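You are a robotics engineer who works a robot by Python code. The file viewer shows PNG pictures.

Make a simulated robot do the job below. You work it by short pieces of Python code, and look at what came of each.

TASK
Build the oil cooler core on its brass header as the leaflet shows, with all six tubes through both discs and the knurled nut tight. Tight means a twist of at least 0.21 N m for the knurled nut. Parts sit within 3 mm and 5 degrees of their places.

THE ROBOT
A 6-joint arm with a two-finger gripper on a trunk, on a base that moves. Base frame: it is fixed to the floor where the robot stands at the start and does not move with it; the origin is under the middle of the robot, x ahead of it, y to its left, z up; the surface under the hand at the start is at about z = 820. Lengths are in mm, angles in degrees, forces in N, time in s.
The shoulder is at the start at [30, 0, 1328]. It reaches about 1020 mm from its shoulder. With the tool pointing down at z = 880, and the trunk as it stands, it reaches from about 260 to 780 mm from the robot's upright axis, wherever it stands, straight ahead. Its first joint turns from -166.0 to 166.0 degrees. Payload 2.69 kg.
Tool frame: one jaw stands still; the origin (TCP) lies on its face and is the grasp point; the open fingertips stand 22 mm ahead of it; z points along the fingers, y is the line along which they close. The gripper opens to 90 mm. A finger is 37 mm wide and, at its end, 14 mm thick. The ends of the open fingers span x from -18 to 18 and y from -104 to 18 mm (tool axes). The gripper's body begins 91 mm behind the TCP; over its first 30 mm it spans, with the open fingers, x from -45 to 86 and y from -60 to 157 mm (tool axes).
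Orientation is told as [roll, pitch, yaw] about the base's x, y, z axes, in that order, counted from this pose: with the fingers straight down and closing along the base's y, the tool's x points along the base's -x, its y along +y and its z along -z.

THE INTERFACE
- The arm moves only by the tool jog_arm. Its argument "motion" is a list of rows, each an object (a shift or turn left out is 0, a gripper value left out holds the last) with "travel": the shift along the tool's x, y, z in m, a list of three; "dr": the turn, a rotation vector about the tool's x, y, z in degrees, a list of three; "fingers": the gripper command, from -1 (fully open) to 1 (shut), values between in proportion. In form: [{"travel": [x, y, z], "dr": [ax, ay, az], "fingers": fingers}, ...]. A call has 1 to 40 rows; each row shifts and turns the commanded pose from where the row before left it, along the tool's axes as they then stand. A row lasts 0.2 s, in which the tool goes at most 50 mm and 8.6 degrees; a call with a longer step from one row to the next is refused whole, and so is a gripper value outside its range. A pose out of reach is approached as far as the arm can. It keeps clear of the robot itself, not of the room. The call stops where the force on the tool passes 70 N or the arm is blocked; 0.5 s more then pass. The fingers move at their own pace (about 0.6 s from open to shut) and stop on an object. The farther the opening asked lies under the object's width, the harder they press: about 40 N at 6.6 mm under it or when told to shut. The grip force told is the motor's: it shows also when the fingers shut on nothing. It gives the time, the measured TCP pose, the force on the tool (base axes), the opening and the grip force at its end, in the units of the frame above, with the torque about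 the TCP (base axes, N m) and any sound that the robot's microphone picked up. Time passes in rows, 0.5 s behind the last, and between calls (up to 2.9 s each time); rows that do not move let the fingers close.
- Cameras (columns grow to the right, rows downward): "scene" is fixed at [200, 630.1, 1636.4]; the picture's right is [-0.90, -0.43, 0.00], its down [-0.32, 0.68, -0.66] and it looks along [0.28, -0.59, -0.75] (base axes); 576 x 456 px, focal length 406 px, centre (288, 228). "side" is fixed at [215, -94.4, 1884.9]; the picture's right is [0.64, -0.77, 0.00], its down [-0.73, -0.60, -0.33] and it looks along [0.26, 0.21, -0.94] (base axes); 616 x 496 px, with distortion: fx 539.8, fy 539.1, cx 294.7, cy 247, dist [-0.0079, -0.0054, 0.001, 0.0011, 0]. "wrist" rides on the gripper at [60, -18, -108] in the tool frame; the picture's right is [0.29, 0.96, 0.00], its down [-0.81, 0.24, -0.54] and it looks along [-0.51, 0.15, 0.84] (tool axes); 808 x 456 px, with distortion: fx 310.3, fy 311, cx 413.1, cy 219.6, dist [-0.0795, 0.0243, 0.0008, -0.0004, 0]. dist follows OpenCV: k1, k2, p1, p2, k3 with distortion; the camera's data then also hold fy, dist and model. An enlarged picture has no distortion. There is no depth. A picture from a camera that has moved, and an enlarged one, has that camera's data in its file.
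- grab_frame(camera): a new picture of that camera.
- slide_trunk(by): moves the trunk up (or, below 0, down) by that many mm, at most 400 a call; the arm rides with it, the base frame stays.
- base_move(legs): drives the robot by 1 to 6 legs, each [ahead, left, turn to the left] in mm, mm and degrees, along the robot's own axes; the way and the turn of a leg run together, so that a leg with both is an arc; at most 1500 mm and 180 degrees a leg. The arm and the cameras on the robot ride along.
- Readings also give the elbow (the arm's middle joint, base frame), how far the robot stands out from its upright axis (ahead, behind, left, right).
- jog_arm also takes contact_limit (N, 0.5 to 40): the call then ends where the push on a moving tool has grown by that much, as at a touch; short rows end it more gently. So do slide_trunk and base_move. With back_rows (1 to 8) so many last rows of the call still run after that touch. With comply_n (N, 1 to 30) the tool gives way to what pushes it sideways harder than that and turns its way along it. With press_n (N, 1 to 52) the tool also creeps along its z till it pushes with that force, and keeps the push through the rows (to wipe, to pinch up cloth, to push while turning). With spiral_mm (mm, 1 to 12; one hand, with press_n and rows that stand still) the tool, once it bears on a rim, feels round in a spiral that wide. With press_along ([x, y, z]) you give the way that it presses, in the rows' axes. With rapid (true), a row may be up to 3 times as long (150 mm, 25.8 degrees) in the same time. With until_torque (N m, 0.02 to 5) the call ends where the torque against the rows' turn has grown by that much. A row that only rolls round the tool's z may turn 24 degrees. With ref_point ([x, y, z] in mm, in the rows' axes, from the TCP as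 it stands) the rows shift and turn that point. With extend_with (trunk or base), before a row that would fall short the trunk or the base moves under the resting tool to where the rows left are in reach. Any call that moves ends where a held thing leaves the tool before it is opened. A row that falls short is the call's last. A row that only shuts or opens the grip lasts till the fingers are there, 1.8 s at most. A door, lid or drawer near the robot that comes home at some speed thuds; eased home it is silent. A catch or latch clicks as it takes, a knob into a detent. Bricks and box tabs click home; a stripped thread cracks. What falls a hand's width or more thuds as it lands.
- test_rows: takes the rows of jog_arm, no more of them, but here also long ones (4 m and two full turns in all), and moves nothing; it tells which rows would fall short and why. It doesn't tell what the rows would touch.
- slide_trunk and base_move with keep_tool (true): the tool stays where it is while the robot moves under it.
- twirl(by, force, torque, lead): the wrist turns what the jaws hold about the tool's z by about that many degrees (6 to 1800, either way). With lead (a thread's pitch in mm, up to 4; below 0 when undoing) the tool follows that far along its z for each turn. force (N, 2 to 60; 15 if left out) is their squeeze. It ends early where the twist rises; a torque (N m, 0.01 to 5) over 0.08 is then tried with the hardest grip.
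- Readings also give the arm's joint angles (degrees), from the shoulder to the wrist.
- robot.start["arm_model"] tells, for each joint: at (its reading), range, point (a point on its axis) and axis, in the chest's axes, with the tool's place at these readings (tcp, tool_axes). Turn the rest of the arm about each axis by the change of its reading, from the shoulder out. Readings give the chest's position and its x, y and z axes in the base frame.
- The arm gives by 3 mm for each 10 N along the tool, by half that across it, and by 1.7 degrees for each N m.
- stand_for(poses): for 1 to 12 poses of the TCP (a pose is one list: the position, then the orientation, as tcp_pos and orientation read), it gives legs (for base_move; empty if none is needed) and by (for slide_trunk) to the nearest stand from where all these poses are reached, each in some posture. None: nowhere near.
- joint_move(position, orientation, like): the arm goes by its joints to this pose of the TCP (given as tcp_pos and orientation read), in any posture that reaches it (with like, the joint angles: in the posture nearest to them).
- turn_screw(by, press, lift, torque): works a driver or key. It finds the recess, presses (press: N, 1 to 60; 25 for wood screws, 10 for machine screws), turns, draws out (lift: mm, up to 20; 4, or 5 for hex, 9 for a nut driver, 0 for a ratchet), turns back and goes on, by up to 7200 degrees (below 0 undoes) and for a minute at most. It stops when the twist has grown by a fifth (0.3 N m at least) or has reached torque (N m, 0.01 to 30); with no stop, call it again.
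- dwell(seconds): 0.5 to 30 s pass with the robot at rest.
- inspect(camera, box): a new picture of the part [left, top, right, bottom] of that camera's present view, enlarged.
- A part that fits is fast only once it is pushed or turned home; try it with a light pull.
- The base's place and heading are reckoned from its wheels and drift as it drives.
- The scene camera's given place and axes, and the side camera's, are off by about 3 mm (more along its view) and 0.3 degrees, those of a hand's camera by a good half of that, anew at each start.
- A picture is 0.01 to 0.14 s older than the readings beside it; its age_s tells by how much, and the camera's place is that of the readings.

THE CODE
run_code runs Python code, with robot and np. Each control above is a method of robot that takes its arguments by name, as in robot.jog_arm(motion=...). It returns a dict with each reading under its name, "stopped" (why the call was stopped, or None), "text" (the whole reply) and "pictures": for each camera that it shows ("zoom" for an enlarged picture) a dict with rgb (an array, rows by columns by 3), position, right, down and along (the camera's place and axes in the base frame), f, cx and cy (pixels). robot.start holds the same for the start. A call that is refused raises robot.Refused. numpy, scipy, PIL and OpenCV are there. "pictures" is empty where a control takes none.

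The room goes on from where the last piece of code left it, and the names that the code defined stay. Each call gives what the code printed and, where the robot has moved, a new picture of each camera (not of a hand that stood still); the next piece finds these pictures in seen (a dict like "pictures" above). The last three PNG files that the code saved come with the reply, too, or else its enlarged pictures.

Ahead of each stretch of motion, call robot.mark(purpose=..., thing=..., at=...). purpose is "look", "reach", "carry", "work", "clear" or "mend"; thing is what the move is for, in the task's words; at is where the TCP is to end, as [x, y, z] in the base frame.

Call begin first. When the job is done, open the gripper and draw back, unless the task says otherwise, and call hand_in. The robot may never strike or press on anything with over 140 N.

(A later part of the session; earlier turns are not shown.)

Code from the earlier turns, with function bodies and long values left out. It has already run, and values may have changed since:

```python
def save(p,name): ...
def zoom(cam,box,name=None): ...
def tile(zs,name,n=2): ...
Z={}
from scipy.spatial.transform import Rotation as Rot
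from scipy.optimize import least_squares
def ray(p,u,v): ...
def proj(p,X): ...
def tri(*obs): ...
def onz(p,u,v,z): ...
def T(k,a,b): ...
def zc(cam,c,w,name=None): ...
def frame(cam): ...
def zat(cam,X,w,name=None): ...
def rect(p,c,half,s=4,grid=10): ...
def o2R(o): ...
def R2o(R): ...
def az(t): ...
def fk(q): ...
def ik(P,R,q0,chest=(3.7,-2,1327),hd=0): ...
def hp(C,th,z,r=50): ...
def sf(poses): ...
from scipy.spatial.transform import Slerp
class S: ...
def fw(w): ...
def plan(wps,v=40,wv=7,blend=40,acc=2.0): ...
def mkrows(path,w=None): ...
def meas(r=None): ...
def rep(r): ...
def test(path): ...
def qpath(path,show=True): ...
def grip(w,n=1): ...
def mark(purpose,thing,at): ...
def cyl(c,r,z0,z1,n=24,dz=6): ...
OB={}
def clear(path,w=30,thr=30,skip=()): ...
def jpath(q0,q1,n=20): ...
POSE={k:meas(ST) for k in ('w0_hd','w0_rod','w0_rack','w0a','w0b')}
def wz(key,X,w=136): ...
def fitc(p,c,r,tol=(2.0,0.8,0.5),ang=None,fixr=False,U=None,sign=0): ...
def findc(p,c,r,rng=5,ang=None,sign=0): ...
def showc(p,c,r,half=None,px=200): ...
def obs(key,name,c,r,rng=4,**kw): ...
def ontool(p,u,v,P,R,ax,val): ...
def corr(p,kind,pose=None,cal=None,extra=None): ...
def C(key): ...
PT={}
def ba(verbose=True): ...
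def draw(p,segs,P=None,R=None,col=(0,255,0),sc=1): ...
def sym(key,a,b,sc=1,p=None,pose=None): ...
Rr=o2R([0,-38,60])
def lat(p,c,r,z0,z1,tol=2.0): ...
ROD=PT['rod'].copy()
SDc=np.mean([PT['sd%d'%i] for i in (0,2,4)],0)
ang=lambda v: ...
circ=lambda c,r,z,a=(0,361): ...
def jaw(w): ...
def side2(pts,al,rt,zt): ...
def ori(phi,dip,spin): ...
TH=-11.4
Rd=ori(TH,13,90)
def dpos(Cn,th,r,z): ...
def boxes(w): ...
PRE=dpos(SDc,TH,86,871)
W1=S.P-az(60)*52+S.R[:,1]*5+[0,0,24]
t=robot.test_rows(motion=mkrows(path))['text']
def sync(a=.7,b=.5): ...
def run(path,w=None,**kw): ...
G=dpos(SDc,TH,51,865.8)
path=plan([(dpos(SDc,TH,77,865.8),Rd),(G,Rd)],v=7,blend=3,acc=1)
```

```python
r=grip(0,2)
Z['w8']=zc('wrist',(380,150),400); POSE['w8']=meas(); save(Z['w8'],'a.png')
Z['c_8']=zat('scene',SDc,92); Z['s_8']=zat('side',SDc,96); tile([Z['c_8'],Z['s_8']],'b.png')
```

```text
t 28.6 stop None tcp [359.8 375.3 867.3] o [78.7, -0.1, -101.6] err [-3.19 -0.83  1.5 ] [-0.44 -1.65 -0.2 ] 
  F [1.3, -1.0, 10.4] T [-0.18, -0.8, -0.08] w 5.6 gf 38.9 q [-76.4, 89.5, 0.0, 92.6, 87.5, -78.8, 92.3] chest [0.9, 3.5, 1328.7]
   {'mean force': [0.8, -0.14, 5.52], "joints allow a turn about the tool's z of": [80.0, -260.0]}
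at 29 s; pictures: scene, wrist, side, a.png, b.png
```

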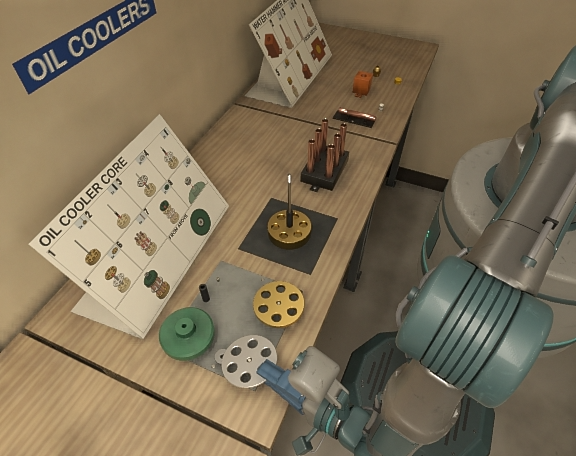

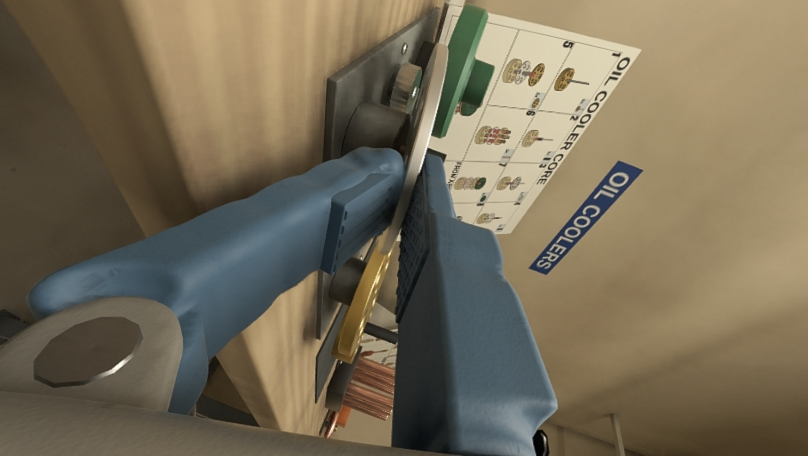

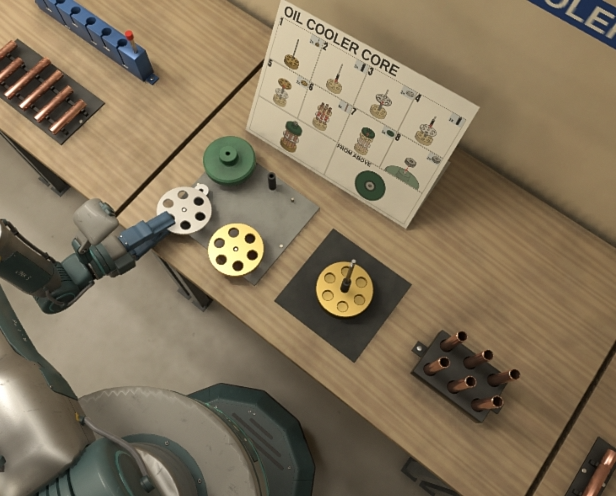

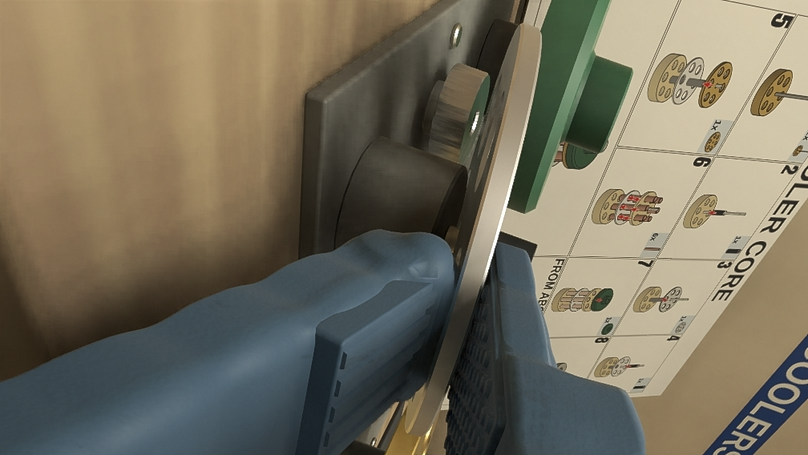

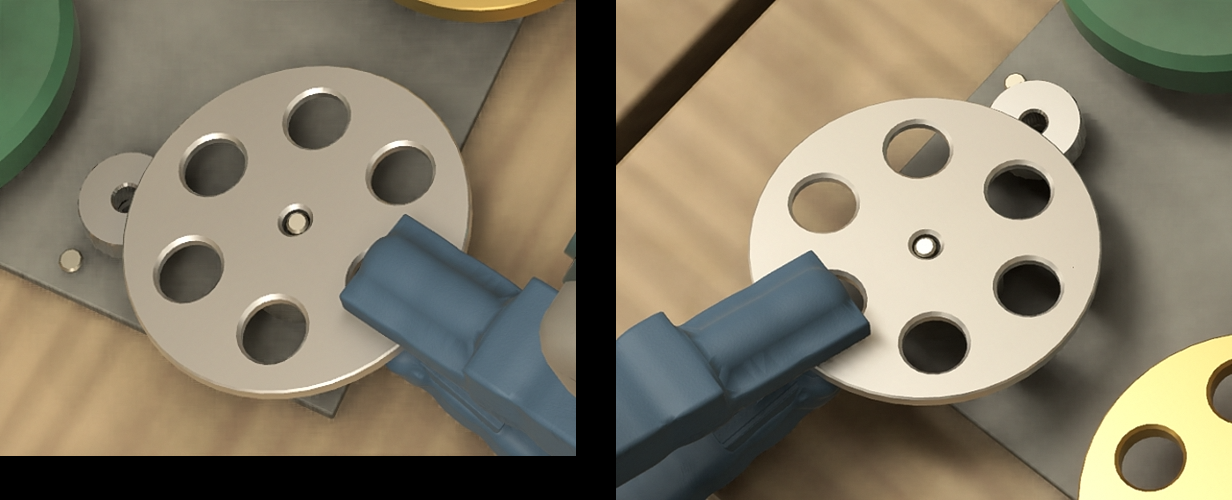

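```python
TP=TH-16.95; Rp=ori(TP,0,90)
H=dpos(ROD,TP,52.5,1040.5)
P0=S.P.copy()
lift=[(P0+[0,0,4],ori(TH,10,90)),(P0+[0,0,11],ori(TH,6,90)),(P0+[0,0,24],ori(TH,2,90))]
sP,sR=S.P,S.R; S.P,S.R=lift[-1]
rest=plan([(P0+[0,-5,75],ori(TH,0,90)),(H+[-25,100,14],ori(TP+4,0,90)),(H+[0,0,10],Rp),(H,Rp)],blend=[25,40,8,0],acc=1.5,v=36)
S.P,S.R=sP,sR; path=lift+rest
del OB['sd']; clear(path[2:],6,30)
t=robot.test_rows(motion=mkrows(path+[(H-[0,0,130],Rp),(H-[0,0,128]-az(TP)*40,Rp)]))['text']; print(t); qpath(path); assert t.startswith('every')
mark('carry','silver disc',H)
r=run(path)
wz('w9',ROD+[0,0,5],200); Z['w9_f']=zc('wrist',(400,150),420); POSE['w9_f']=meas(); Z['c_9']=zat('scene',ROD+[0,0,11],92); Z['s_9']=zat('side',ROD+[0,0,11],96)
tile([Z['w9'],Z['w9_f']],'a.png',1); tile([Z['c_9'],Z['s_9']],'b.png')
```

```text
clearance {('table', 'mf1'): (26.7, 0), ('table', 'mf2'): (6.4, 0), ('table', 'body'): (10.7, 0), ('rod', 'mf'): (26.0, 14), ('rod', 'ff'): (29.0, 14)}
every row is in reach
[362.99 376.13 869.8 ] [-75.9   90.32   0.    91.97  86.88 -79.94  92.41] 0.0
[362.99 376.13 876.8 ] [-76.21  91.67   0.    90.47  87.38 -83.92  92.23] 0.0
[362.99 376.13 889.8 ] [-76.37  92.18   0.    89.9   87.7  -87.91  92.16] 0.0
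[362.99 375.01 901.2 ] [-76.34  90.81   0.    91.62  87.67 -88.37  92.51] 0.0
[363.82 368.67 933.18] [-76.03  86.94   0.    96.61  87.59 -89.61  93.63] 0.0
[369.25 345.66 952.94] [-74.52  84.33   0.   101.7   87.31 -90.11  96.1 ] 0.0
[376.69 315.39 967.37] [-72.29  82.38   0.   106.67  86.74 -90.34  99.11] 0.0
[384.13 285.12 981.8 ] [-69.8   80.57   0.   111.34  85.92 -90.68 101.95] 0.0
[391.57 254.84 996.22] [-66.99  78.86   0.   115.76  84.84 -91.16 104.62] 0.0
[ 399.01  224.57 1010.65] [-63.85  77.23   0.   119.91  83.46 -91.82 107.09] 0.0
[ 406.45  194.3  1025.08] [-60.33  75.66   0.   123.82  81.76 -92.71 109.32] 0.0
[ 413.89  164.02 1039.45] [-56.4   74.11   0.   127.46  79.73 -93.83 111.26] 0.0
[ 421.57  132.93 1049.65] [-51.88  73.23   0.   130.44  77.14 -95.37 113.08] 0.0
[ 429.62  100.55 1053.08] [-46.61  73.42   0.   132.47  73.85 -97.48 114.84] 0.0
[ 437.94   67.28 1051.89] [ -40.6    74.31    0.    133.69   69.89 -100.15  116.18] 0.0
[ 446.14   34.48 1049.31] [ -34.17   75.27    0.    134.32   65.51 -103.03  116.72] 0.0
[ 446.62   32.57 1040.5 ] [ -33.79   76.63    0.    133.25   65.3  -103.29  116.94] 0.0
t 32.6 stop None tcp [ 444.8   33.  1038.9] o [90.0, -0.2, -118.4] err [-1.82  0.43 -1.6 ] [-0.18  0.1  -0.05] 
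  F [-0.1, -0.2, -0.3] T [0.03, 0.05, 0.01] w 4.6 gf 38.5 q [-35.4, 76.8, 0.0, 133.8, 67.0, -103.1, 118.1] chest [3.3, 2.3, 1327.8]
   {"joints allow a turn about the tool's z of": [50.0, -290.0]}
at 33 s; pictures: scene, wrist, side, a.png, b.png
```

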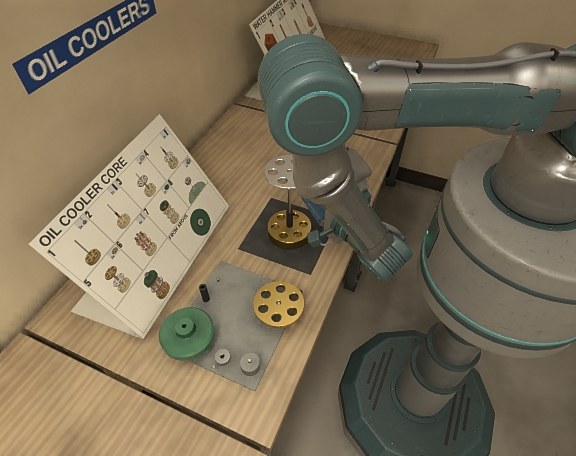

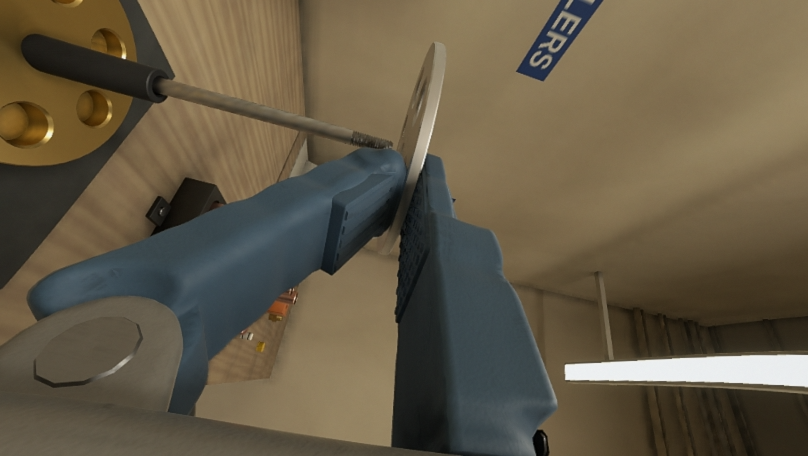

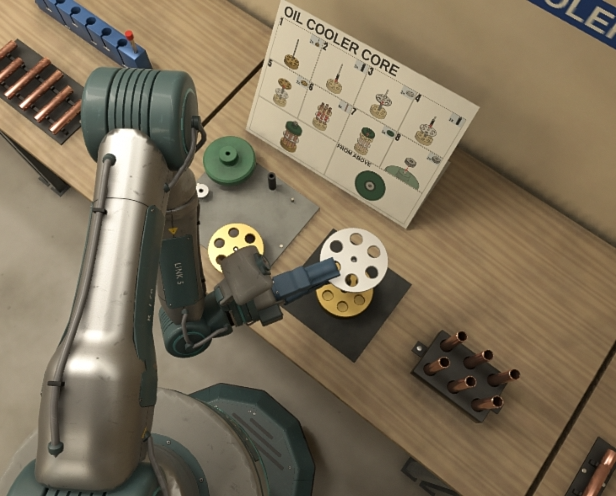

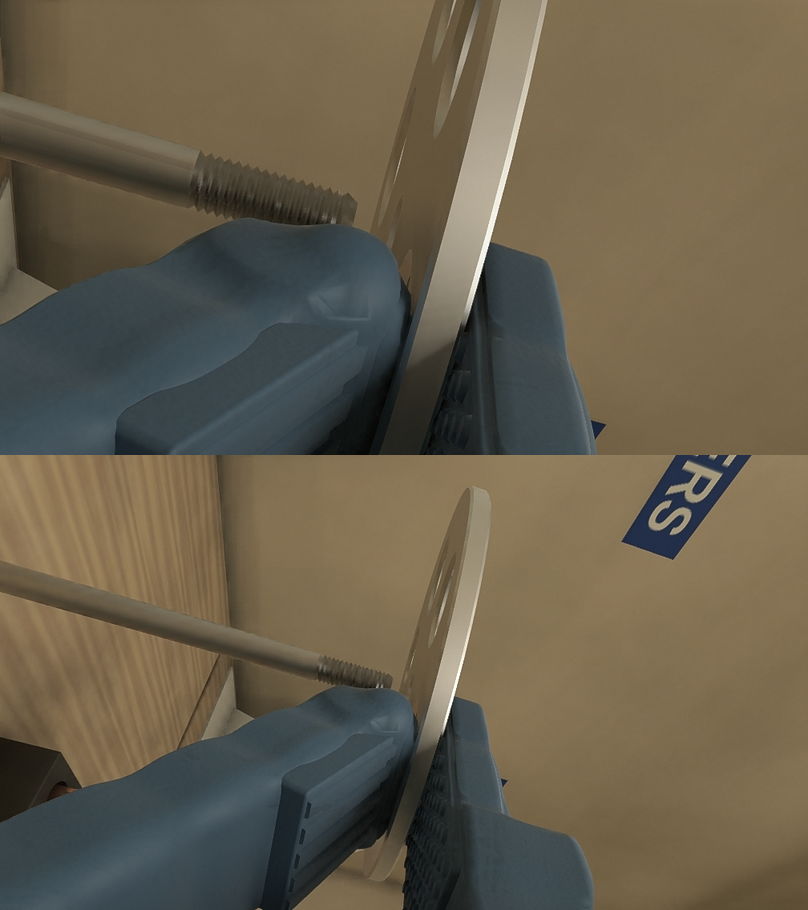

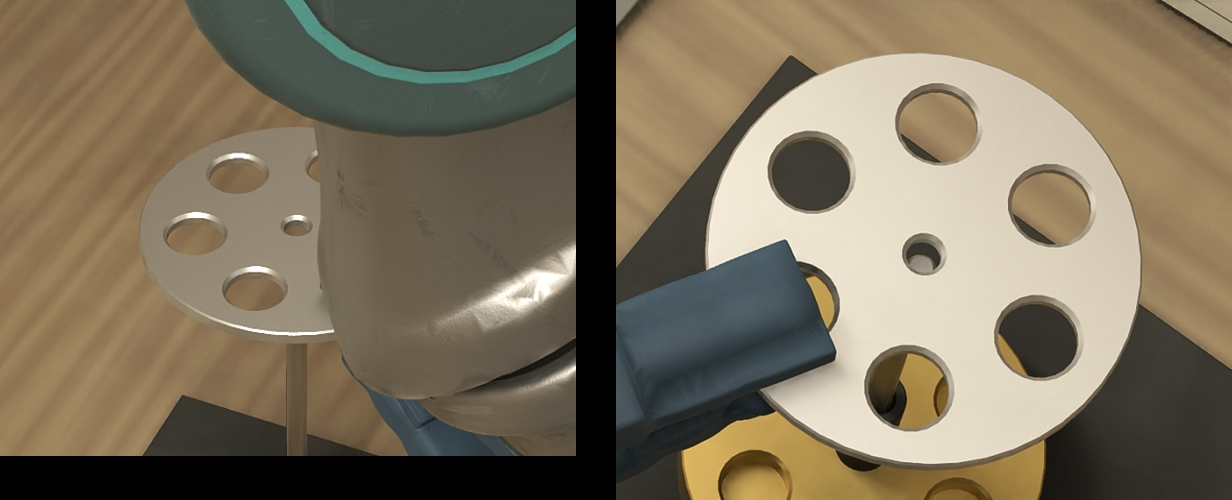

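```python
def discpose(keys,c0,a0=31.62,rng=5,level=False):
    ob=[]
    for k in keys:
        p=C(k)
        for i in range(7):
            X=np.array(c0)+(36.06*az(a0+60*i) if i<6 else 0); r0=11.4 if i<6 else 5.7
            try:
                c=findc(p,X,r0,rng); c,r,q=fitc(p,c,r0,(0.6,0.4))
            except Exception as e: continue
            if q>.75 and abs(r-r0)<.25: ob.append((p,i,proj(p,c)[0],k))
    def f(x):
        M=Rot.from_rotvec(np.radians([x[3],x[4],0])).as_matrix(); out=[x[3:5]*(10 if level else .02)]
        for p,i,uv,k in ob:
            X=x[:3]+(M@(36.06*az(x[5]+60*i)) if i<6 else 0); out.append((proj(p,X)[0]-uv)*((X-p['position'])@p['along'])/p['f'])
        out.append([(x[2]-c0[2])*.01])
        return np.concatenate(out)
    s=least_squares(f,[*c0,0,0,a0],loss='soft_l1',f_scale=.15)
    print([(k,i) for _,i,_,k in ob],'\n centre',s.x[:3],'off',s.x[:2]-ROD[:2],'tilt',s.x[3:5],'angle',round(s.x[5],2),'res',np.abs(s.fun).max().round(2)); return s.x
D=discpose(['c_9','s_9'],[*(ROD[:2]+[-1,0]),1038.5])
print(lat(C('c_9'),ROD,4,955,975)); print(lat(C('w9_f'),ROD,4,960,1000,3))
P,R=meas(); print('in tool',(D[:3]-P)@R)
```

```text
[('c_9', 0), ('c_9', 1), ('c_9', 4), ('c_9', 5), ('c_9', 6), ('s_9', 0), ('s_9', 1), ('s_9', 2), ('s_9', 3), ('s_9', 4), ('s_9', 5), ('s_9', 6)] 
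 centre [ 492.66    7.89 1039.62] off [-0.16  0.25] tilt [0.39 0.54] angle 31.42 res 0.07
(array([0.91, 0.42]), 0.16000000000000192, 3.9699999999999998, -0.15469860468532237)
(array([0.74, 0.67]), -0.7350000000000148, 3.790000000000001, 0.3545176357371938)
in tool [ 0.68  0.72 54.04]
at 33 s; pictures: none, as the robot has not moved
```

```python
def about(P,R,c,deg):
    M=Rot.from_euler('z',deg,degrees=True).as_matrix(); c=np.r_[c[:2],0]; return c+M@(P-c),M@R
P1,R1=about(S.P+[0,-.2,-3],S.R,ROD,0.2); P2=np.r_[P1[:2],909.5]
path=plan([(P1,R1),(P2,R1)],v=10,blend=2,acc=1)
mark('carry','silver disc',P2)
r=run(path,contact_limit=7)
P,R=meas()
Z['w10_f']=zc('wrist',(400,150),420); POSE['w10_f']=meas(); Z['c_10']=zat('scene',[*ROD[:2],P[2]],92); Z['s_10']=zat('side',[*ROD[:2],P[2]],96)
save(Z['w10_f'],'a.png'); tile([Z['c_10'],Z['s_10']],'b.png')
D=discpose(['c_10','s_10'],[*ROD[:2],P[2]+.7])
```

```text
t 34.7 stop stopped in row 5: the force on the tool changed by as much as was asked; the commanded pose now lies on the row's line, as far along as the tool got tcp [ 443.8   31.8 1009.7] o [90.4, 0.0, -117.9] err [ -2.73  -0.41 100.2 ] [-0.19 -0.35  0.25] 
  F [0.0, 1.9, -1.5] T [0.06, 0.08, 0.09] w 4.6 gf 38.6 q [-35.1, 81.4, 0.0, 130.2, 66.7, -104.2, 119.0] chest [3.5, 2.5, 1327.7]
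   {"joints allow a turn about the tool's z of": [50.0, -290.0], 'stopped in row 5': "the force on the tool changed by as much as was asked; the commanded pose now lies on the row's line, as far along as the tool got"}
[('c_10', 0), ('c_10', 1), ('c_10', 5), ('c_10', 6), ('s_10', 0), ('s_10', 1), ('s_10', 2), ('s_10', 3), ('s_10', 4), ('s_10', 5), ('s_10', 6)] 
 centre [ 492.49    6.94 1011.18] off [-0.33 -0.7 ] tilt [0.35 0.23] angle 32.18 res 0.08
at 35 s; pictures: scene, wrist, side, a.png, b.png
```

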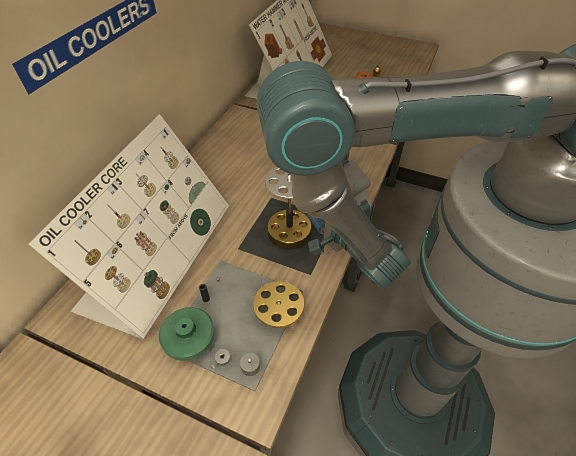

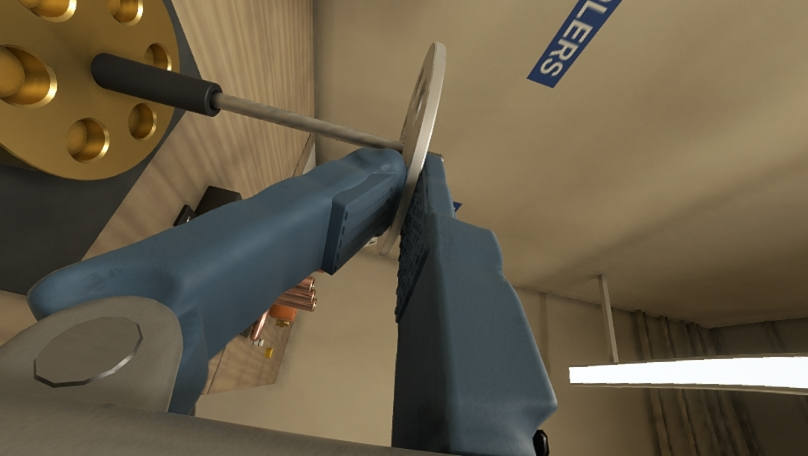

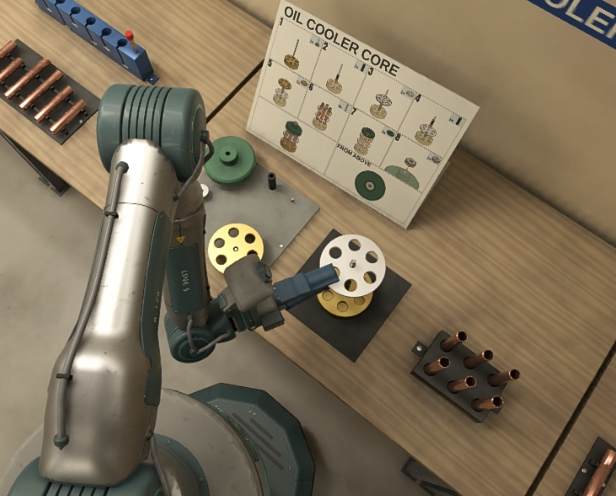

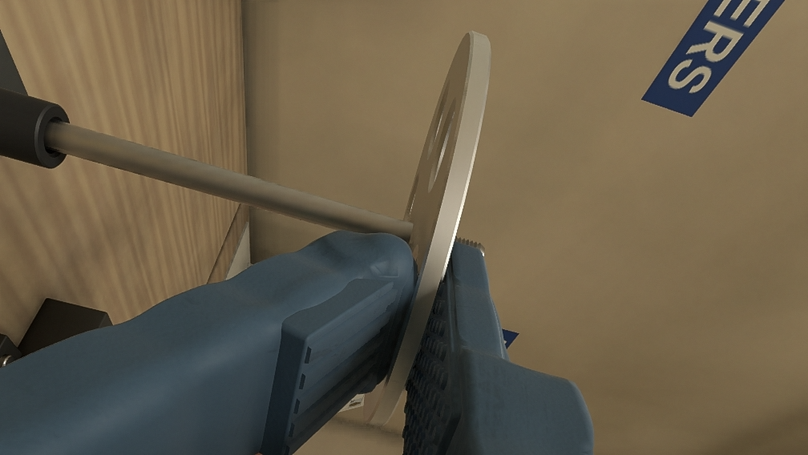

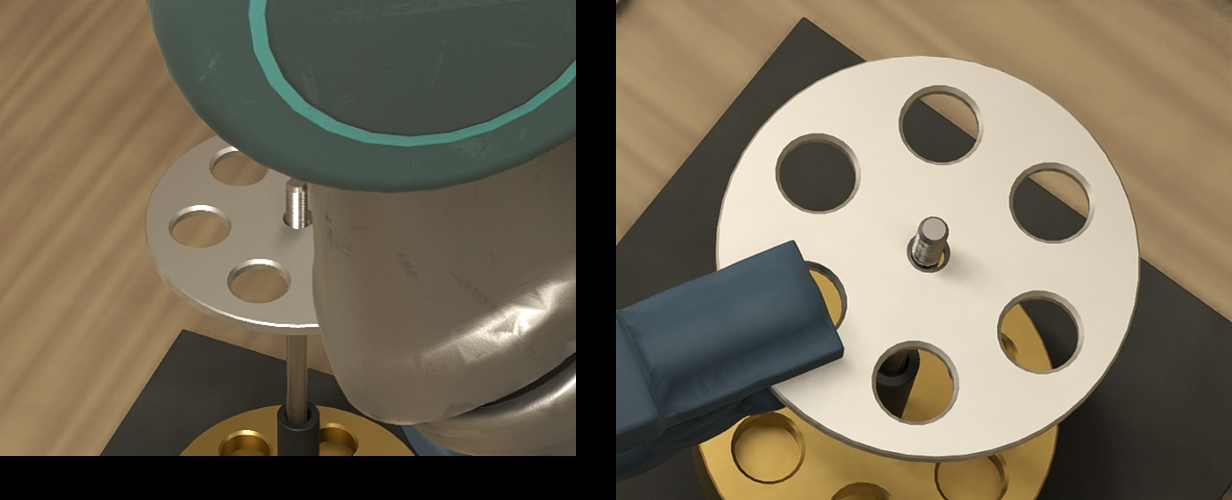

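```python
P1,R1=about(S.P+[.5,1.1,-3],S.R,ROD,-0.3); P2=np.r_[P1[:2],909.5]
path=plan([(P1,R1),(P2,R1)],v=10,blend=2,acc=1)
r=run(path,contact_limit=8)
P,R=meas()
Z['w10_f']=zc('wrist',(400,150),420); POSE['w10_f']=meas(); Z['c_10']=zat('scene',[*ROD[:2],P[2]],92); Z['s_10']=zat('side',[*ROD[:2],P[2]],96)
save(Z['w10_f'],'a.png'); tile([Z['c_10'],Z['s_10']],'b.png')
D=discpose(['c_10','s_10'],[*ROD[:2],P[2]+1])
```

```text
t 39.1 stop None tcp [443.4  31.9 910.7] o [90.6, 0.0, -118.4] err [-3.77 -1.65  1.2 ] [-0.29 -0.53  0.05] 
  F [-1.3, 1.3, 1.7] T [-0.03, -0.07, 0.0] w 4.6 gf 38.7 q [-35.2, 95.0, 0.0, 115.0, 67.0, -103.4, 117.4] chest [2.9, 2.3, 1327.8]
   {"joints allow a turn about the tool's z of": [50.0, -290.0]}
[('c_10', 0), ('c_10', 1), ('c_10', 3), ('s_10', 0), ('s_10', 1), ('s_10', 2), ('s_10', 3), ('s_10', 4), ('s_10', 5), ('s_10', 6)] 
 centre [493.56   7.15 911.74] off [ 0.74 -0.49] tilt [ 1.08 -0.4 ] angle 31.75 res 3.56
at 39 s; pictures: scene, wrist, side, a.png, b.png
```

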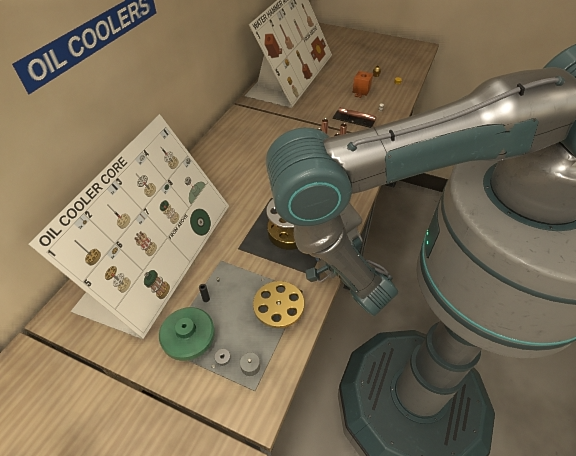

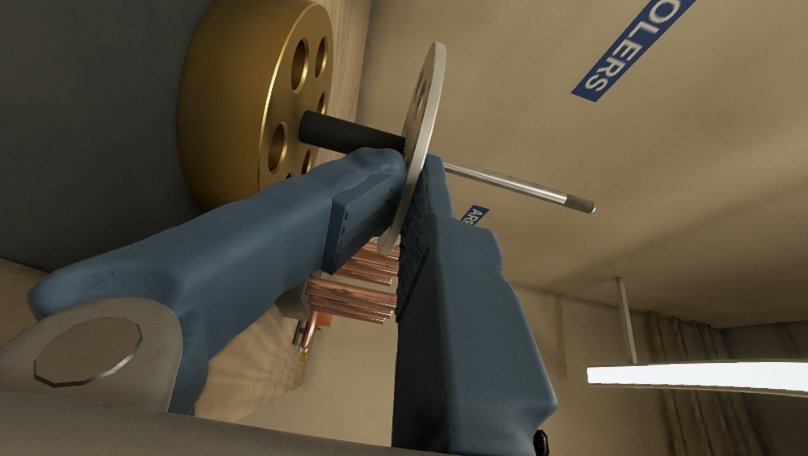

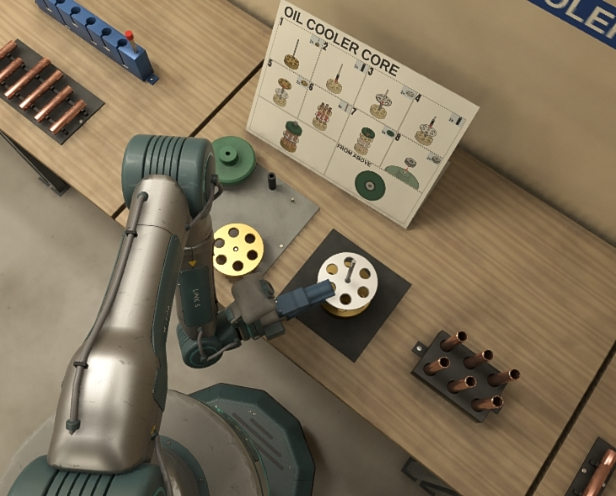

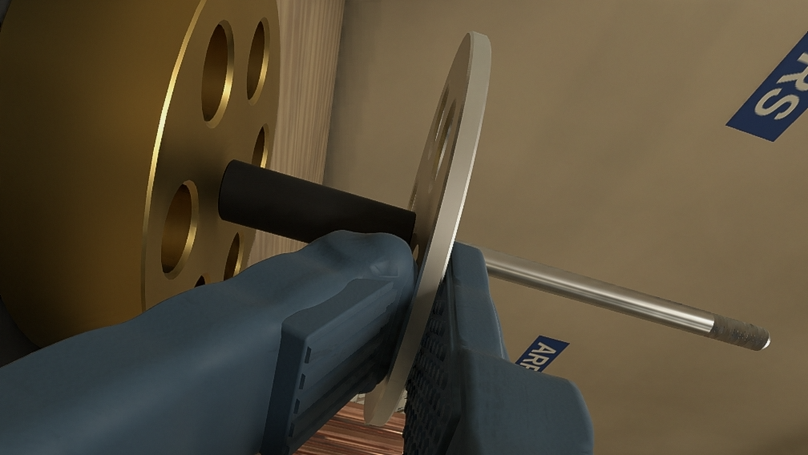

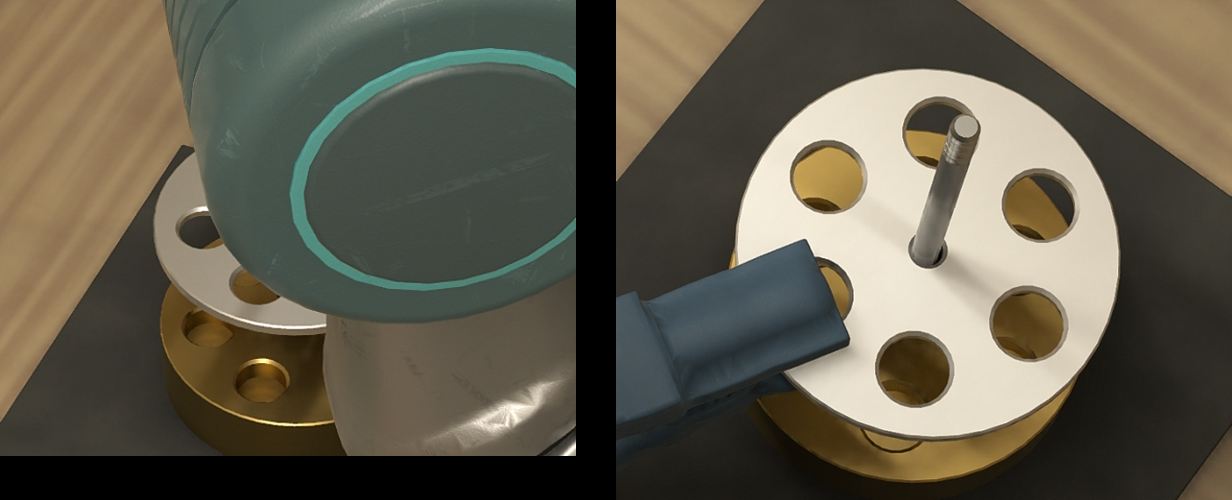

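```python
mark('clear','silver disc',S.P-az(TP)*42+[0,0,4])
grip(15); sync()
OB['sdA']=cyl(ROD,56,906,912,60)
G=np.array([576.4,278.3,873.7]); Rsp=o2R([0,-38,20])
P0=S.P.copy()
path=plan([(P0+[0,0,4]-az(TP)*2,None),(P0+[0,0,5]-az(TP)*42,None),([425,165,955],ori(-14,26,62)),(G+Rsp[:,1]*7+[-22,-8,55],Rsp),(G+Rsp[:,1]*4+[-2,-1,12],Rsp),(G,Rsp)],blend=[2,10,80,30,8,0],acc=3,wv=7)
path=[(P0+[0,0,3],S.R)]+path
clear(path[:8],15,25); clear(path[8:],32,25); qpath(path)
t=robot.test_rows(motion=mkrows(path))['text']; print(t)
```

```text
t 40.7 stop None tcp [444.9  33.  910.8] o [90.6, -0.2, -118.3] err [-2.27 -0.55  1.3 ] [-0.46 -0.43  0.15] 
  F [-0.4, 0.2, -0.3] T [-0.03, -0.03, -0.02] w 14.8 gf 0.1 q [-35.5, 95.0, 0.0, 114.9, 67.2, -103.3, 117.2] chest [3.3, 2.1, 1327.7]
   {'mean force': [-0.12, -0.42, 0.61], "joints allow a turn about the tool's z of": [50.0, -290.0]}
clearance {('hdr', 'mf'): (18.4, 0), ('hdr', 'mf1'): (9.4, 0), ('bd', 'body'): (4.1, 4), ('spA', 'ff'): (24.2, 0), ('spA', 'mf'): (22.1, 0), ('sdA', 'ff'): (1.4, 0), ('sdA', 'mf'): (5.9, 2), ('sdA', 'mf1'): (6.8, 1), ('sdA', 'ff2'): (22.8, 0)}
clearance {('cap', 'ff'): (15.7, 15), ('sp1', 'ff'): (1.5, 17), ('sp1', 'mf'): (9.8, 15), ('sp1', 'mf1'): (12.6, 16), ('cap', 'ff2'): (17.8, 17), ('bd', 'body'): (18.3, 17), ('sp1', 'ff2'): (15.6, 17), ('table', 'ff'): (21.7, 17), ('table', 'mf'): (20.9, 17), ('sp1', 'mf2'): (22.5, 17)}
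[445.58  33.17 913.41] [ -34.72   94.56    0.    115.19   66.27 -103.07  116.94] 0.0
[441.97  35.11 914.46] [ -35.56   94.52    0.    115.54   67.11 -102.81  117.41] 0.0
[424.63  44.47 914.96] [ -39.79   94.93    0.    116.38   71.16 -101.24  119.39] 0.0
[409.83  59.07 917.57] [-44.42  94.25   0.   118.13  73.81 -98.72 119.22] 0.0
[412.24  77.82 924.15] [-45.98  91.01   0.   121.39  70.47 -96.13 113.83] 0.0
[414.87  95.84 930.53] [-47.08  87.54   0.   124.33  67.02 -93.23 108.27] 0.0
[417.32 112.28 936.32] [-47.8   84.12   0.   126.74  63.85 -90.14 102.9 ] 0.0
[420.02 124.34 940.03] [-47.95  81.68   0.   128.2   61.24 -88.    98.44] 0.0
[423.91 136.3  942.99] [-47.72  79.44   0.   129.32  58.25 -86.12  93.4 ] 0.0
[429.01 148.18 945.2 ] [-47.12  77.37   0.   130.15  54.9  -84.39  87.77] 0.0
[435.3  159.98 946.65] [-46.17  75.46   0.   130.69  51.17 -82.69  81.56] 0.0
[442.79 171.68 947.35] [-44.89  73.68   0.   130.95  47.08 -80.9   74.77] 0.0
[451.49 183.3  947.3 ] [-43.31  72.     0.   130.91  42.64 -78.86  67.39] 0.0
[461.38 194.84 946.49] [-41.45  70.39   0.   130.53  37.91 -76.37  59.46] 0.0
[472.47 206.28 944.93] [-39.38  68.86   0.   129.78  32.95 -73.25  51.04] 0.0
[484.65 217.55 942.65] [-37.18  67.41   0.   128.59  27.91 -69.35  42.3 ] 0.0
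[494.33 226.07 940.64] [-35.56  66.33   0.   127.36  24.24 -65.7   35.63] 0.0
[504.01 234.6  938.64] [-34.13  65.25   0.   125.88  20.95 -61.41  29.14] 0.0
[513.69 243.13 936.63] [-32.9   64.22   0.   124.1   18.06 -56.56  22.83] 0.0
[523.38 251.66 934.63] [-31.87  63.31   0.   122.01  15.59 -51.25  16.7 ] 0.0
[534.81 261.63 932.  ] [-30.94  62.49   0.   119.14  13.24 -44.58   9.71] 0.0
[547.78 271.63 925.47] [-30.22  62.57   0.   115.3   11.5  -37.74   2.98] 0.0
[557.97 277.49 914.94] [-29.81  63.83   0.   111.97  10.74 -34.02  -0.55] 0.0
[567.12 279.88 897.8 ] [-29.46  66.4    0.   108.81  10.39 -33.17  -1.13] 0.0
[574.67 279.72 879.86] [-28.99  69.06   0.   105.98   9.9  -33.01  -1.11] 0.0
[576.4 278.3 873.7] [-28.73  69.94   0.   105.23   9.59 -33.12  -1.04] 0.0
every row is in reach
at 41 s; pictures: scene, wrist, side
```

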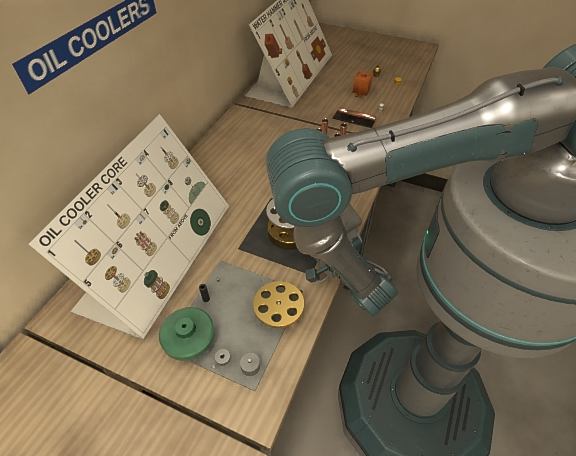

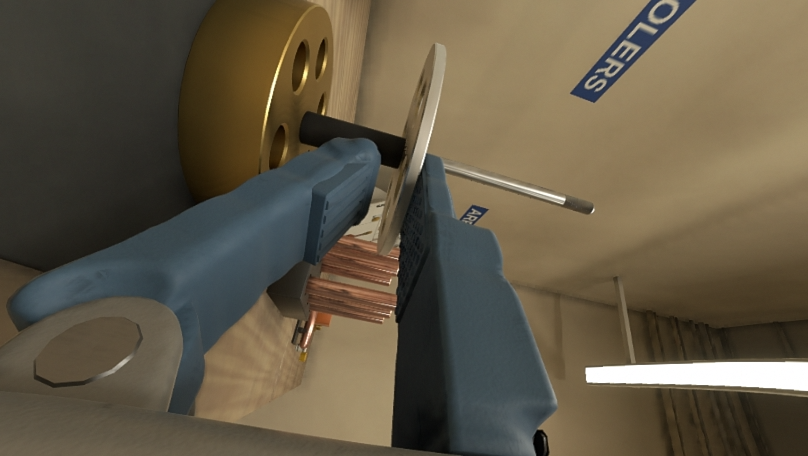

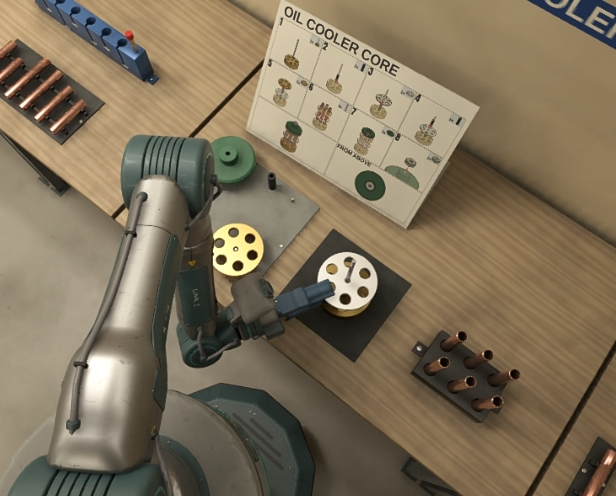

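```python
path=plan([(P0+[0,0,4.5]-az(TP)*2,None),(P0+[0,0,5]-az(TP)*38,None),(P0+[0,16,32]-az(TP)*46,ori(TP+2,4,86)),([428,165,962],ori(-14,26,62)),(G+Rsp[:,1]*8+[-22,-8,55],Rsp),(G+Rsp[:,1]*5+[-2,-1,12],Rsp),(G+Rsp[:,1]*.7,Rsp)],blend=[2,8,15,80,30,8,0],acc=3,wv=7.3)
path=[(P0+[0,0,3.5],S.R)]+path
clear(path[:8],15,25); clear(path[8:],32,25)
t=robot.test_rows(motion=mkrows(path))['text']; print(t); assert t.startswith('every')
mark('reach','second spacer',G)
r=run(path,lambda i,n:15 if i<10 else 32)
wz('w11',PT['sp1']-[0,0,20],290); save(Z['w11'],'a.png')
for k,X in (('w11',PT['sp1']),('w3_sp',PT['sp2']),('w2_f',PT['sp2'])):
    c=fitc(C(k),[*X[:2],826.3],8.4,(3.5,1,.5),sign=1,ang=(130,280),fixr=True); print(k,c,(c[0]-POSE[k][0])@POSE[k][1])
```

```text
clearance {('hdr', 'mf'): (18.9, 0), ('hdr', 'mf1'): (9.9, 0), ('bd', 'body'): (7.7, 3), ('spA', 'ff'): (24.3, 0), ('spA', 'mf'): (22.1, 0), ('sdA', 'ff'): (1.9, 0), ('sdA', 'mf'): (5.7, 2), ('sdA', 'mf1'): (6.2, 1), ('sdA', 'ff2'): (22.8, 0)}
clearance {('cap', 'ff'): (14.8, 14), ('sp1', 'ff'): (2.2, 16), ('sp1', 'mf'): (8.8, 14), ('sp1', 'mf1'): (11.7, 15), ('cap', 'ff2'): (17.4, 16), ('bd', 'body'): (18.3, 16), ('sp1', 'ff2'): (15.9, 16), ('table', 'ff'): (21.7, 16), ('table', 'mf'): (20.9, 16), ('sp1', 'mf2'): (22.3, 16)}
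every row is in reach
Traceback (most recent call last):
  File "code34", line 7, in <module>
    r=run(path,lambda i,n:15 if i<10 else 32)
  File "code27", line 5, in run
    rows=mkrows(path,w); P0=(S.P,S.R); r=robot.jog_arm(motion=rows,**kw); S.last=r
                                         ~~~~~~~~~~~~~^^^^^^^^^^^^^^^^^^
Refused: row 14 steps farther than a row can; nothing moved
at 41 s; pictures: scene, wrist, side
```

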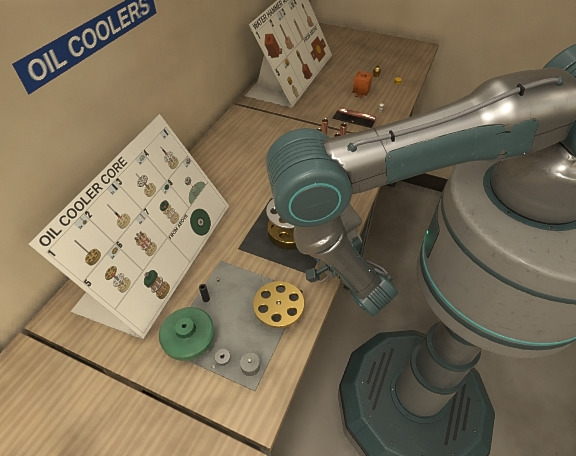

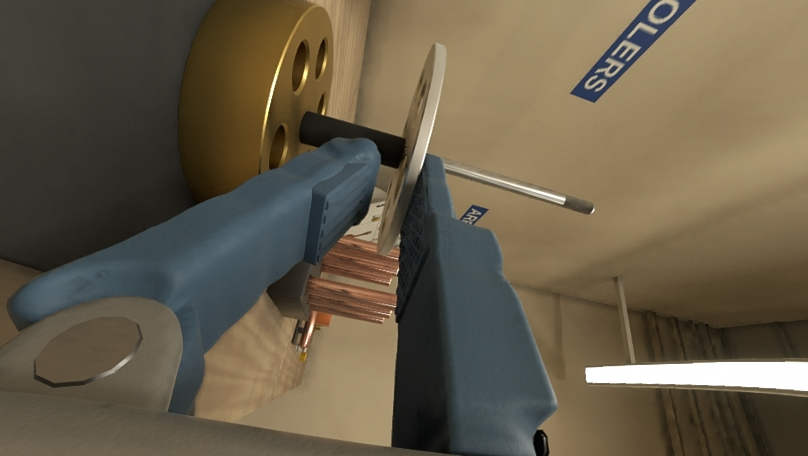

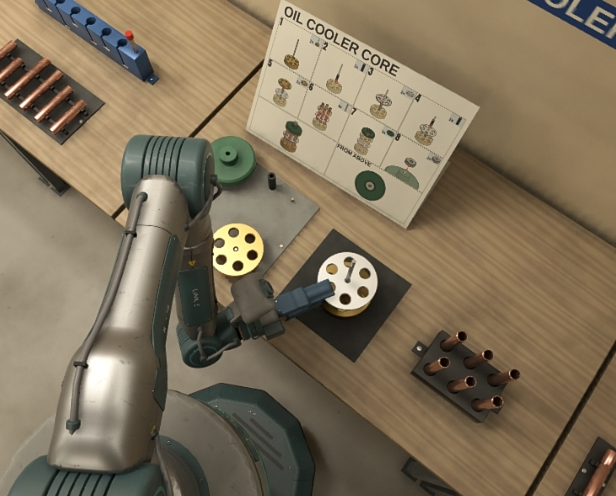

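```python
_plan=plan
def plan(wps,v=40,wv=7.5,blend=40,acc=2.0):
    d=[(S.P,S.R)]+_plan(wps,v/25,wv/25,blend,0)
    Pa=np.array([p for p,_ in d]); Rs=Rot.from_matrix(np.array([r for _,r in d]))
    c=np.maximum(np.linalg.norm(np.diff(Pa,axis=0),axis=1)/v,np.degrees((Rs[:-1].inv()*Rs[1:]).magnitude())/wv)+1e-9
    s=np.r_[0,np.cumsum(c)]; sl=Slerp(s,Rs); n=1
    while True:
        k=np.arange(n)+.5; sp=np.minimum(1,np.minimum(k,n-k)/acc) if acc>0 else np.ones(n)
        if sp.sum()>=s[-1]: break
        n+=1
    ts=np.minimum(np.cumsum(sp)/sp.sum()*s[-1],s[-1])
    return [(np.array([np.interp(t,s,Pa[:,k]) for k in range(3)]),sl(t).as_matrix()) for t in ts]
path=plan([(P0+[0,0,4.5]-az(TP)*2,None),(P0+[0,0,5]-az(TP)*38,None),(P0+[0,16,32]-az(TP)*46,ori(TP+2,4,86)),([428,165,962],ori(-14,26,62)),(G+Rsp[:,1]*8+[-22,-8,55],Rsp),(G+Rsp[:,1]*5+[-2,-1,12],Rsp),(G+Rsp[:,1]*.7,Rsp)],blend=[2,8,15,80,30,8,0],acc=3.5,wv=8)
clear(path[:8],15,25); clear(path[8:],32,25); print(np.array([p for p,_ in path[:5]])-P0)
t=robot.test_rows(motion=mkrows(path))['text']; print(t); assert t.startswith('every')
mark('reach','second spacer',G)
r=run(path,lambda i,n:15 if i<10 else 32)
wz('w11',PT['sp1']-[0,0,20],290); save(Z['w11'],'a.png')
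for k,X in (('w11',PT['sp1']),('w3_sp',PT['sp2']),('w2_f',PT['sp2'])):
    c=fitc(C(k),[*X[:2],826.3],8.4,(3.5,1,.5),sign=1,ang=(130,280),fixr=True); print(k,c,(c[0]-POSE[k][0])@POSE[k][1])
Z['s_11']=zat('side',[*ROD[:2],911],96); Z['c_11']=zat('scene',[*ROD[:2],911],92); tile([Z['c_11'],Z['s_11']],'b.png'); discpose(['s_11'],[*ROD[:2],911.5],level=True)
```

```text
clearance {('hdr', 'mf'): (19.8, 0), ('hdr', 'mf1'): (10.8, 0), ('bd', 'body'): (6.4, 2), ('sdA', 'ff'): (2.8, 0), ('sdA', 'mf'): (5.7, 1), ('sdA', 'mf1'): (6.3, 0)}
clearance {('sp1', 'ff'): (2.2, 13), ('sp1', 'mf'): (9.0, 11), ('cap', 'ff'): (13.6, 11), ('sp1', 'mf1'): (12.0, 12), ('cap', 'ff2'): (17.4, 13), ('bd', 'body'): (18.3, 13), ('sp1', 'ff2'): (15.9, 13), ('table', 'ff'): (21.7, 13), ('table', 'mf'): (20.9, 13), ('sp1', 'mf2'): (22.3, 13)}
[[ -2.86   1.54   4.39]
 [-17.93   9.67   4.76]
 [-36.01  25.25  14.83]
 [-37.91  47.89  33.86]
 [-33.05  68.35  38.36]]
every row is in reach
t 45.6 stop None tcp [575.6 277.1 874.1] o [0.2, -38.0, 19.6] err [-0.56 -1.86  0.4 ] [ 0.15  0.05 -0.28] 
  F [-0.5, 0.3, 1.0] T [0.01, -0.02, -0.02] w 31.8 gf 0.0 q [-29.1, 69.4, 0.0, 106.0, 10.1, -33.7, -0.9] chest [3.7, 2.0, 1326.9]
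   {"joints allow a turn about the tool's z of": [170.0, -170.0]}
w11 (array([579.05, 268.54, 826.3 ]), np.float64(8.4), 0.84) [29.13 -9.35 37.87]
w3_sp (array([582.  , 215.55, 826.3 ]), np.float64(8.4), 0.82) [28.74 -9.12 38.36]
w2_f (array([580.93, 213.45, 826.3 ]), np.float64(8.4), 1.0) [ 29.59 -10.45  37.05]
[('s_11', 0), ('s_11', 1), ('s_11', 2), ('s_11', 3), ('s_11', 4), ('s_11', 5), ('s_11', 6)] 
 centre [493.56   7.29 911.9 ] off [ 0.74 -0.36] tilt [-0.  0.] angle 31.49 res 0.03
at 46 s; pictures: scene, wrist, side, a.png, b.png
```

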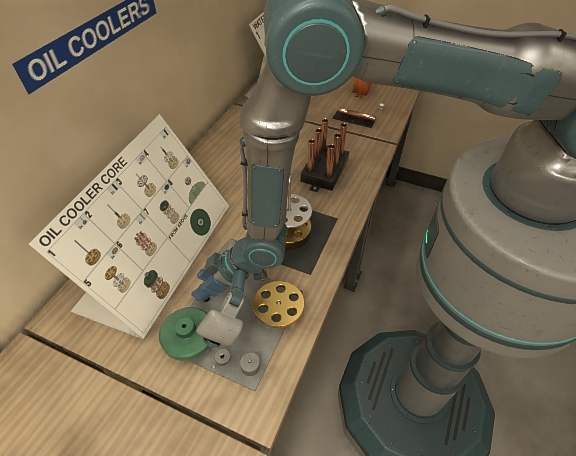

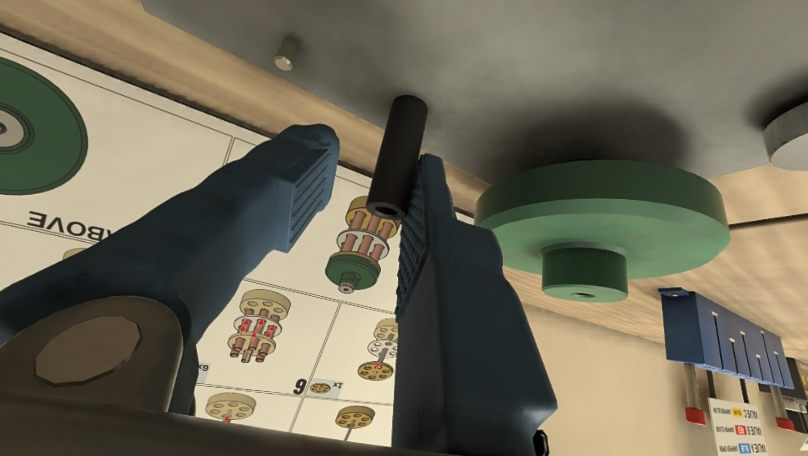

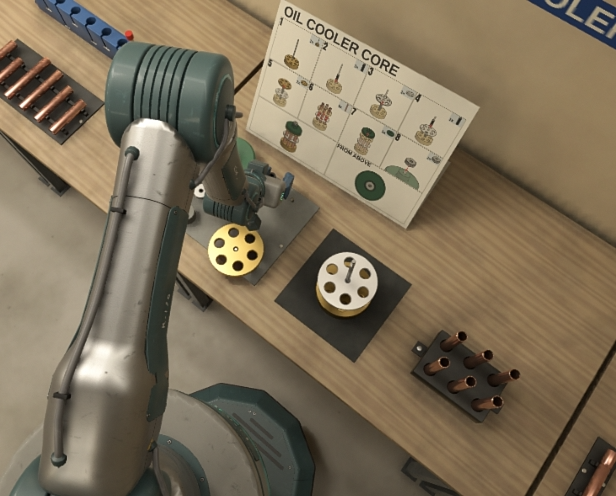

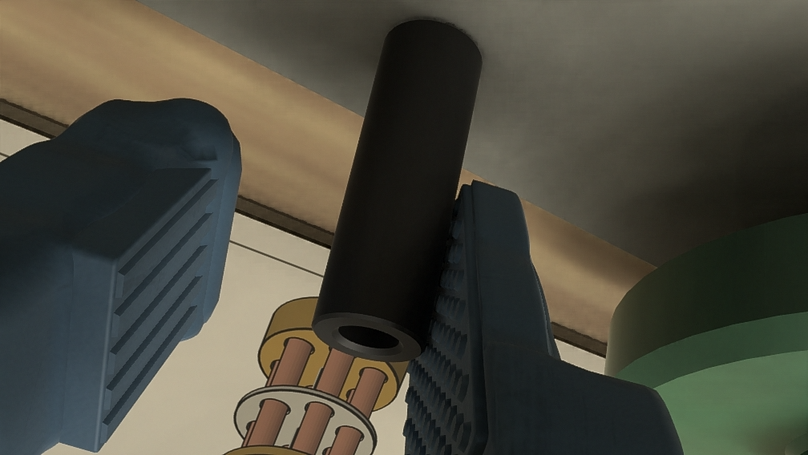

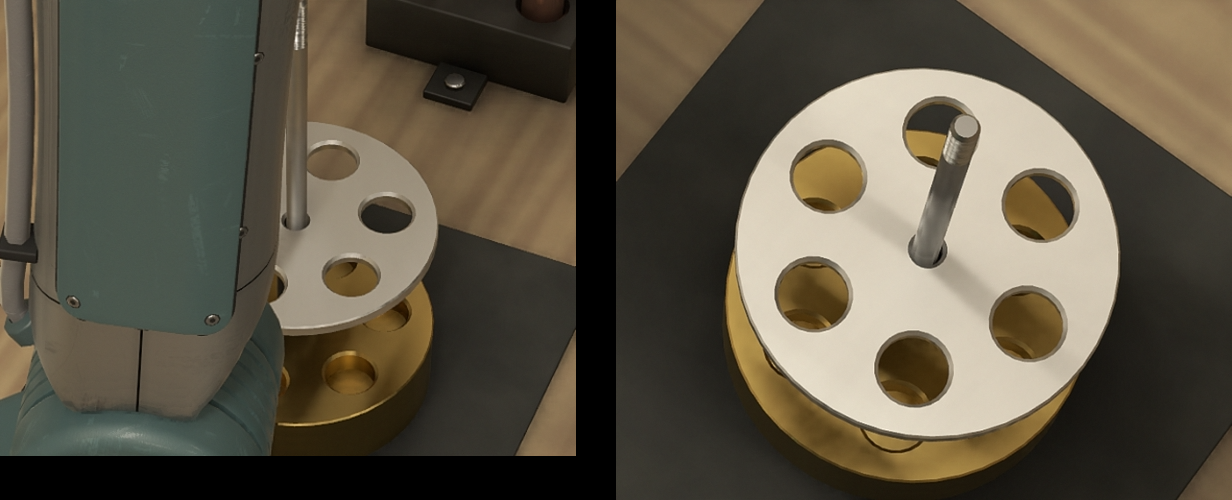

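```python
grip(9); sync()
H=np.array([484.8,12.3,1084.])
path=plan([(S.P+[0,0,110],None),(H+[35,90,14],o2R([0,-38,47])),(H+[0,0,10],Rr),(H,Rr)],blend=[60,60,10,0],acc=2.5)
del OB['sp1']; clear(path,17,20)
mark('carry','second spacer',H)
r=run(path)
wz('w12',ROD+[0,0,15],180); Z['c_12']=zat('scene',ROD+[0,0,15],70)
tile([Z['w12'],Z['c_12']],'a.png')
a=lat(C('w12'),ROD,4,1015,1025); b=lat(C('w12'),ROD,8.4,1040,1060,3); c=lat(C('c_12'),ROD,4,975,1005); d=lat(C('c_12'),ROD,8.4,1039,1048,3)
for x in (a,b,c,d): print(x)
off=np.linalg.solve(np.array([a[0],c[0]]),[b[1]-a[1],d[1]-c[1]]); print('spacer-rod',off)
```

```text
t 46.1 stop None tcp [576.3 278.2 872.8] o [0.1, -38.0, 19.7] err [ 0.14 -0.76 -0.9 ] [ 0.07  0.03 -0.24] 
  F [-1.0, -0.3, -0.5] T [0.0, 0.0, 0.01] w 15.5 gf 22.7 q [-29.2, 69.5, 0.0, 105.8, 10.2, -33.5, -1.0] chest [3.6, 2.1, 1326.8]
   {'mean force': [-0.29, 0.17, -0.31], "joints allow a turn about the tool's z of": [170.0, -170.0]}
clearance {('cap', 'ff'): (18.2, 0)}
t 49.7 stop None tcp [ 485.    10.4 1085.4] o [0.1, -38.1, 59.6] err [ 0.2 -1.9  1.4] [ 0.13  0.02 -0.34] 
  F [0.6, 0.2, 0.5] T [0.0, 0.0, 0.02] w 15.1 gf 40.5 q [17.1, 36.5, 0.0, 130.6, -93.7, -37.1, 21.0] chest [4.7, -0.3, 1327.9]
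   {"joints allow a turn about the tool's z of": [150.0, -190.0]}
(array([-0.9 ,  0.44]), 0.355000000000002, 3.85, -0.19644267261628043)
(array([-0.9 ,  0.44]), -0.13500000000001844, 8.535, 0.20626480624709104)
(array([0.91, 0.42]), -0.01999999999999824, 4.0600000000000005, -0.11459155902616305)
(array([0.91, 0.42]), -0.3600000000000172, 8.46, -0.12062269371174969)
spacer-rod [ 0.07 -0.96]
at 50 s; pictures: scene, wrist, side, a.png
```

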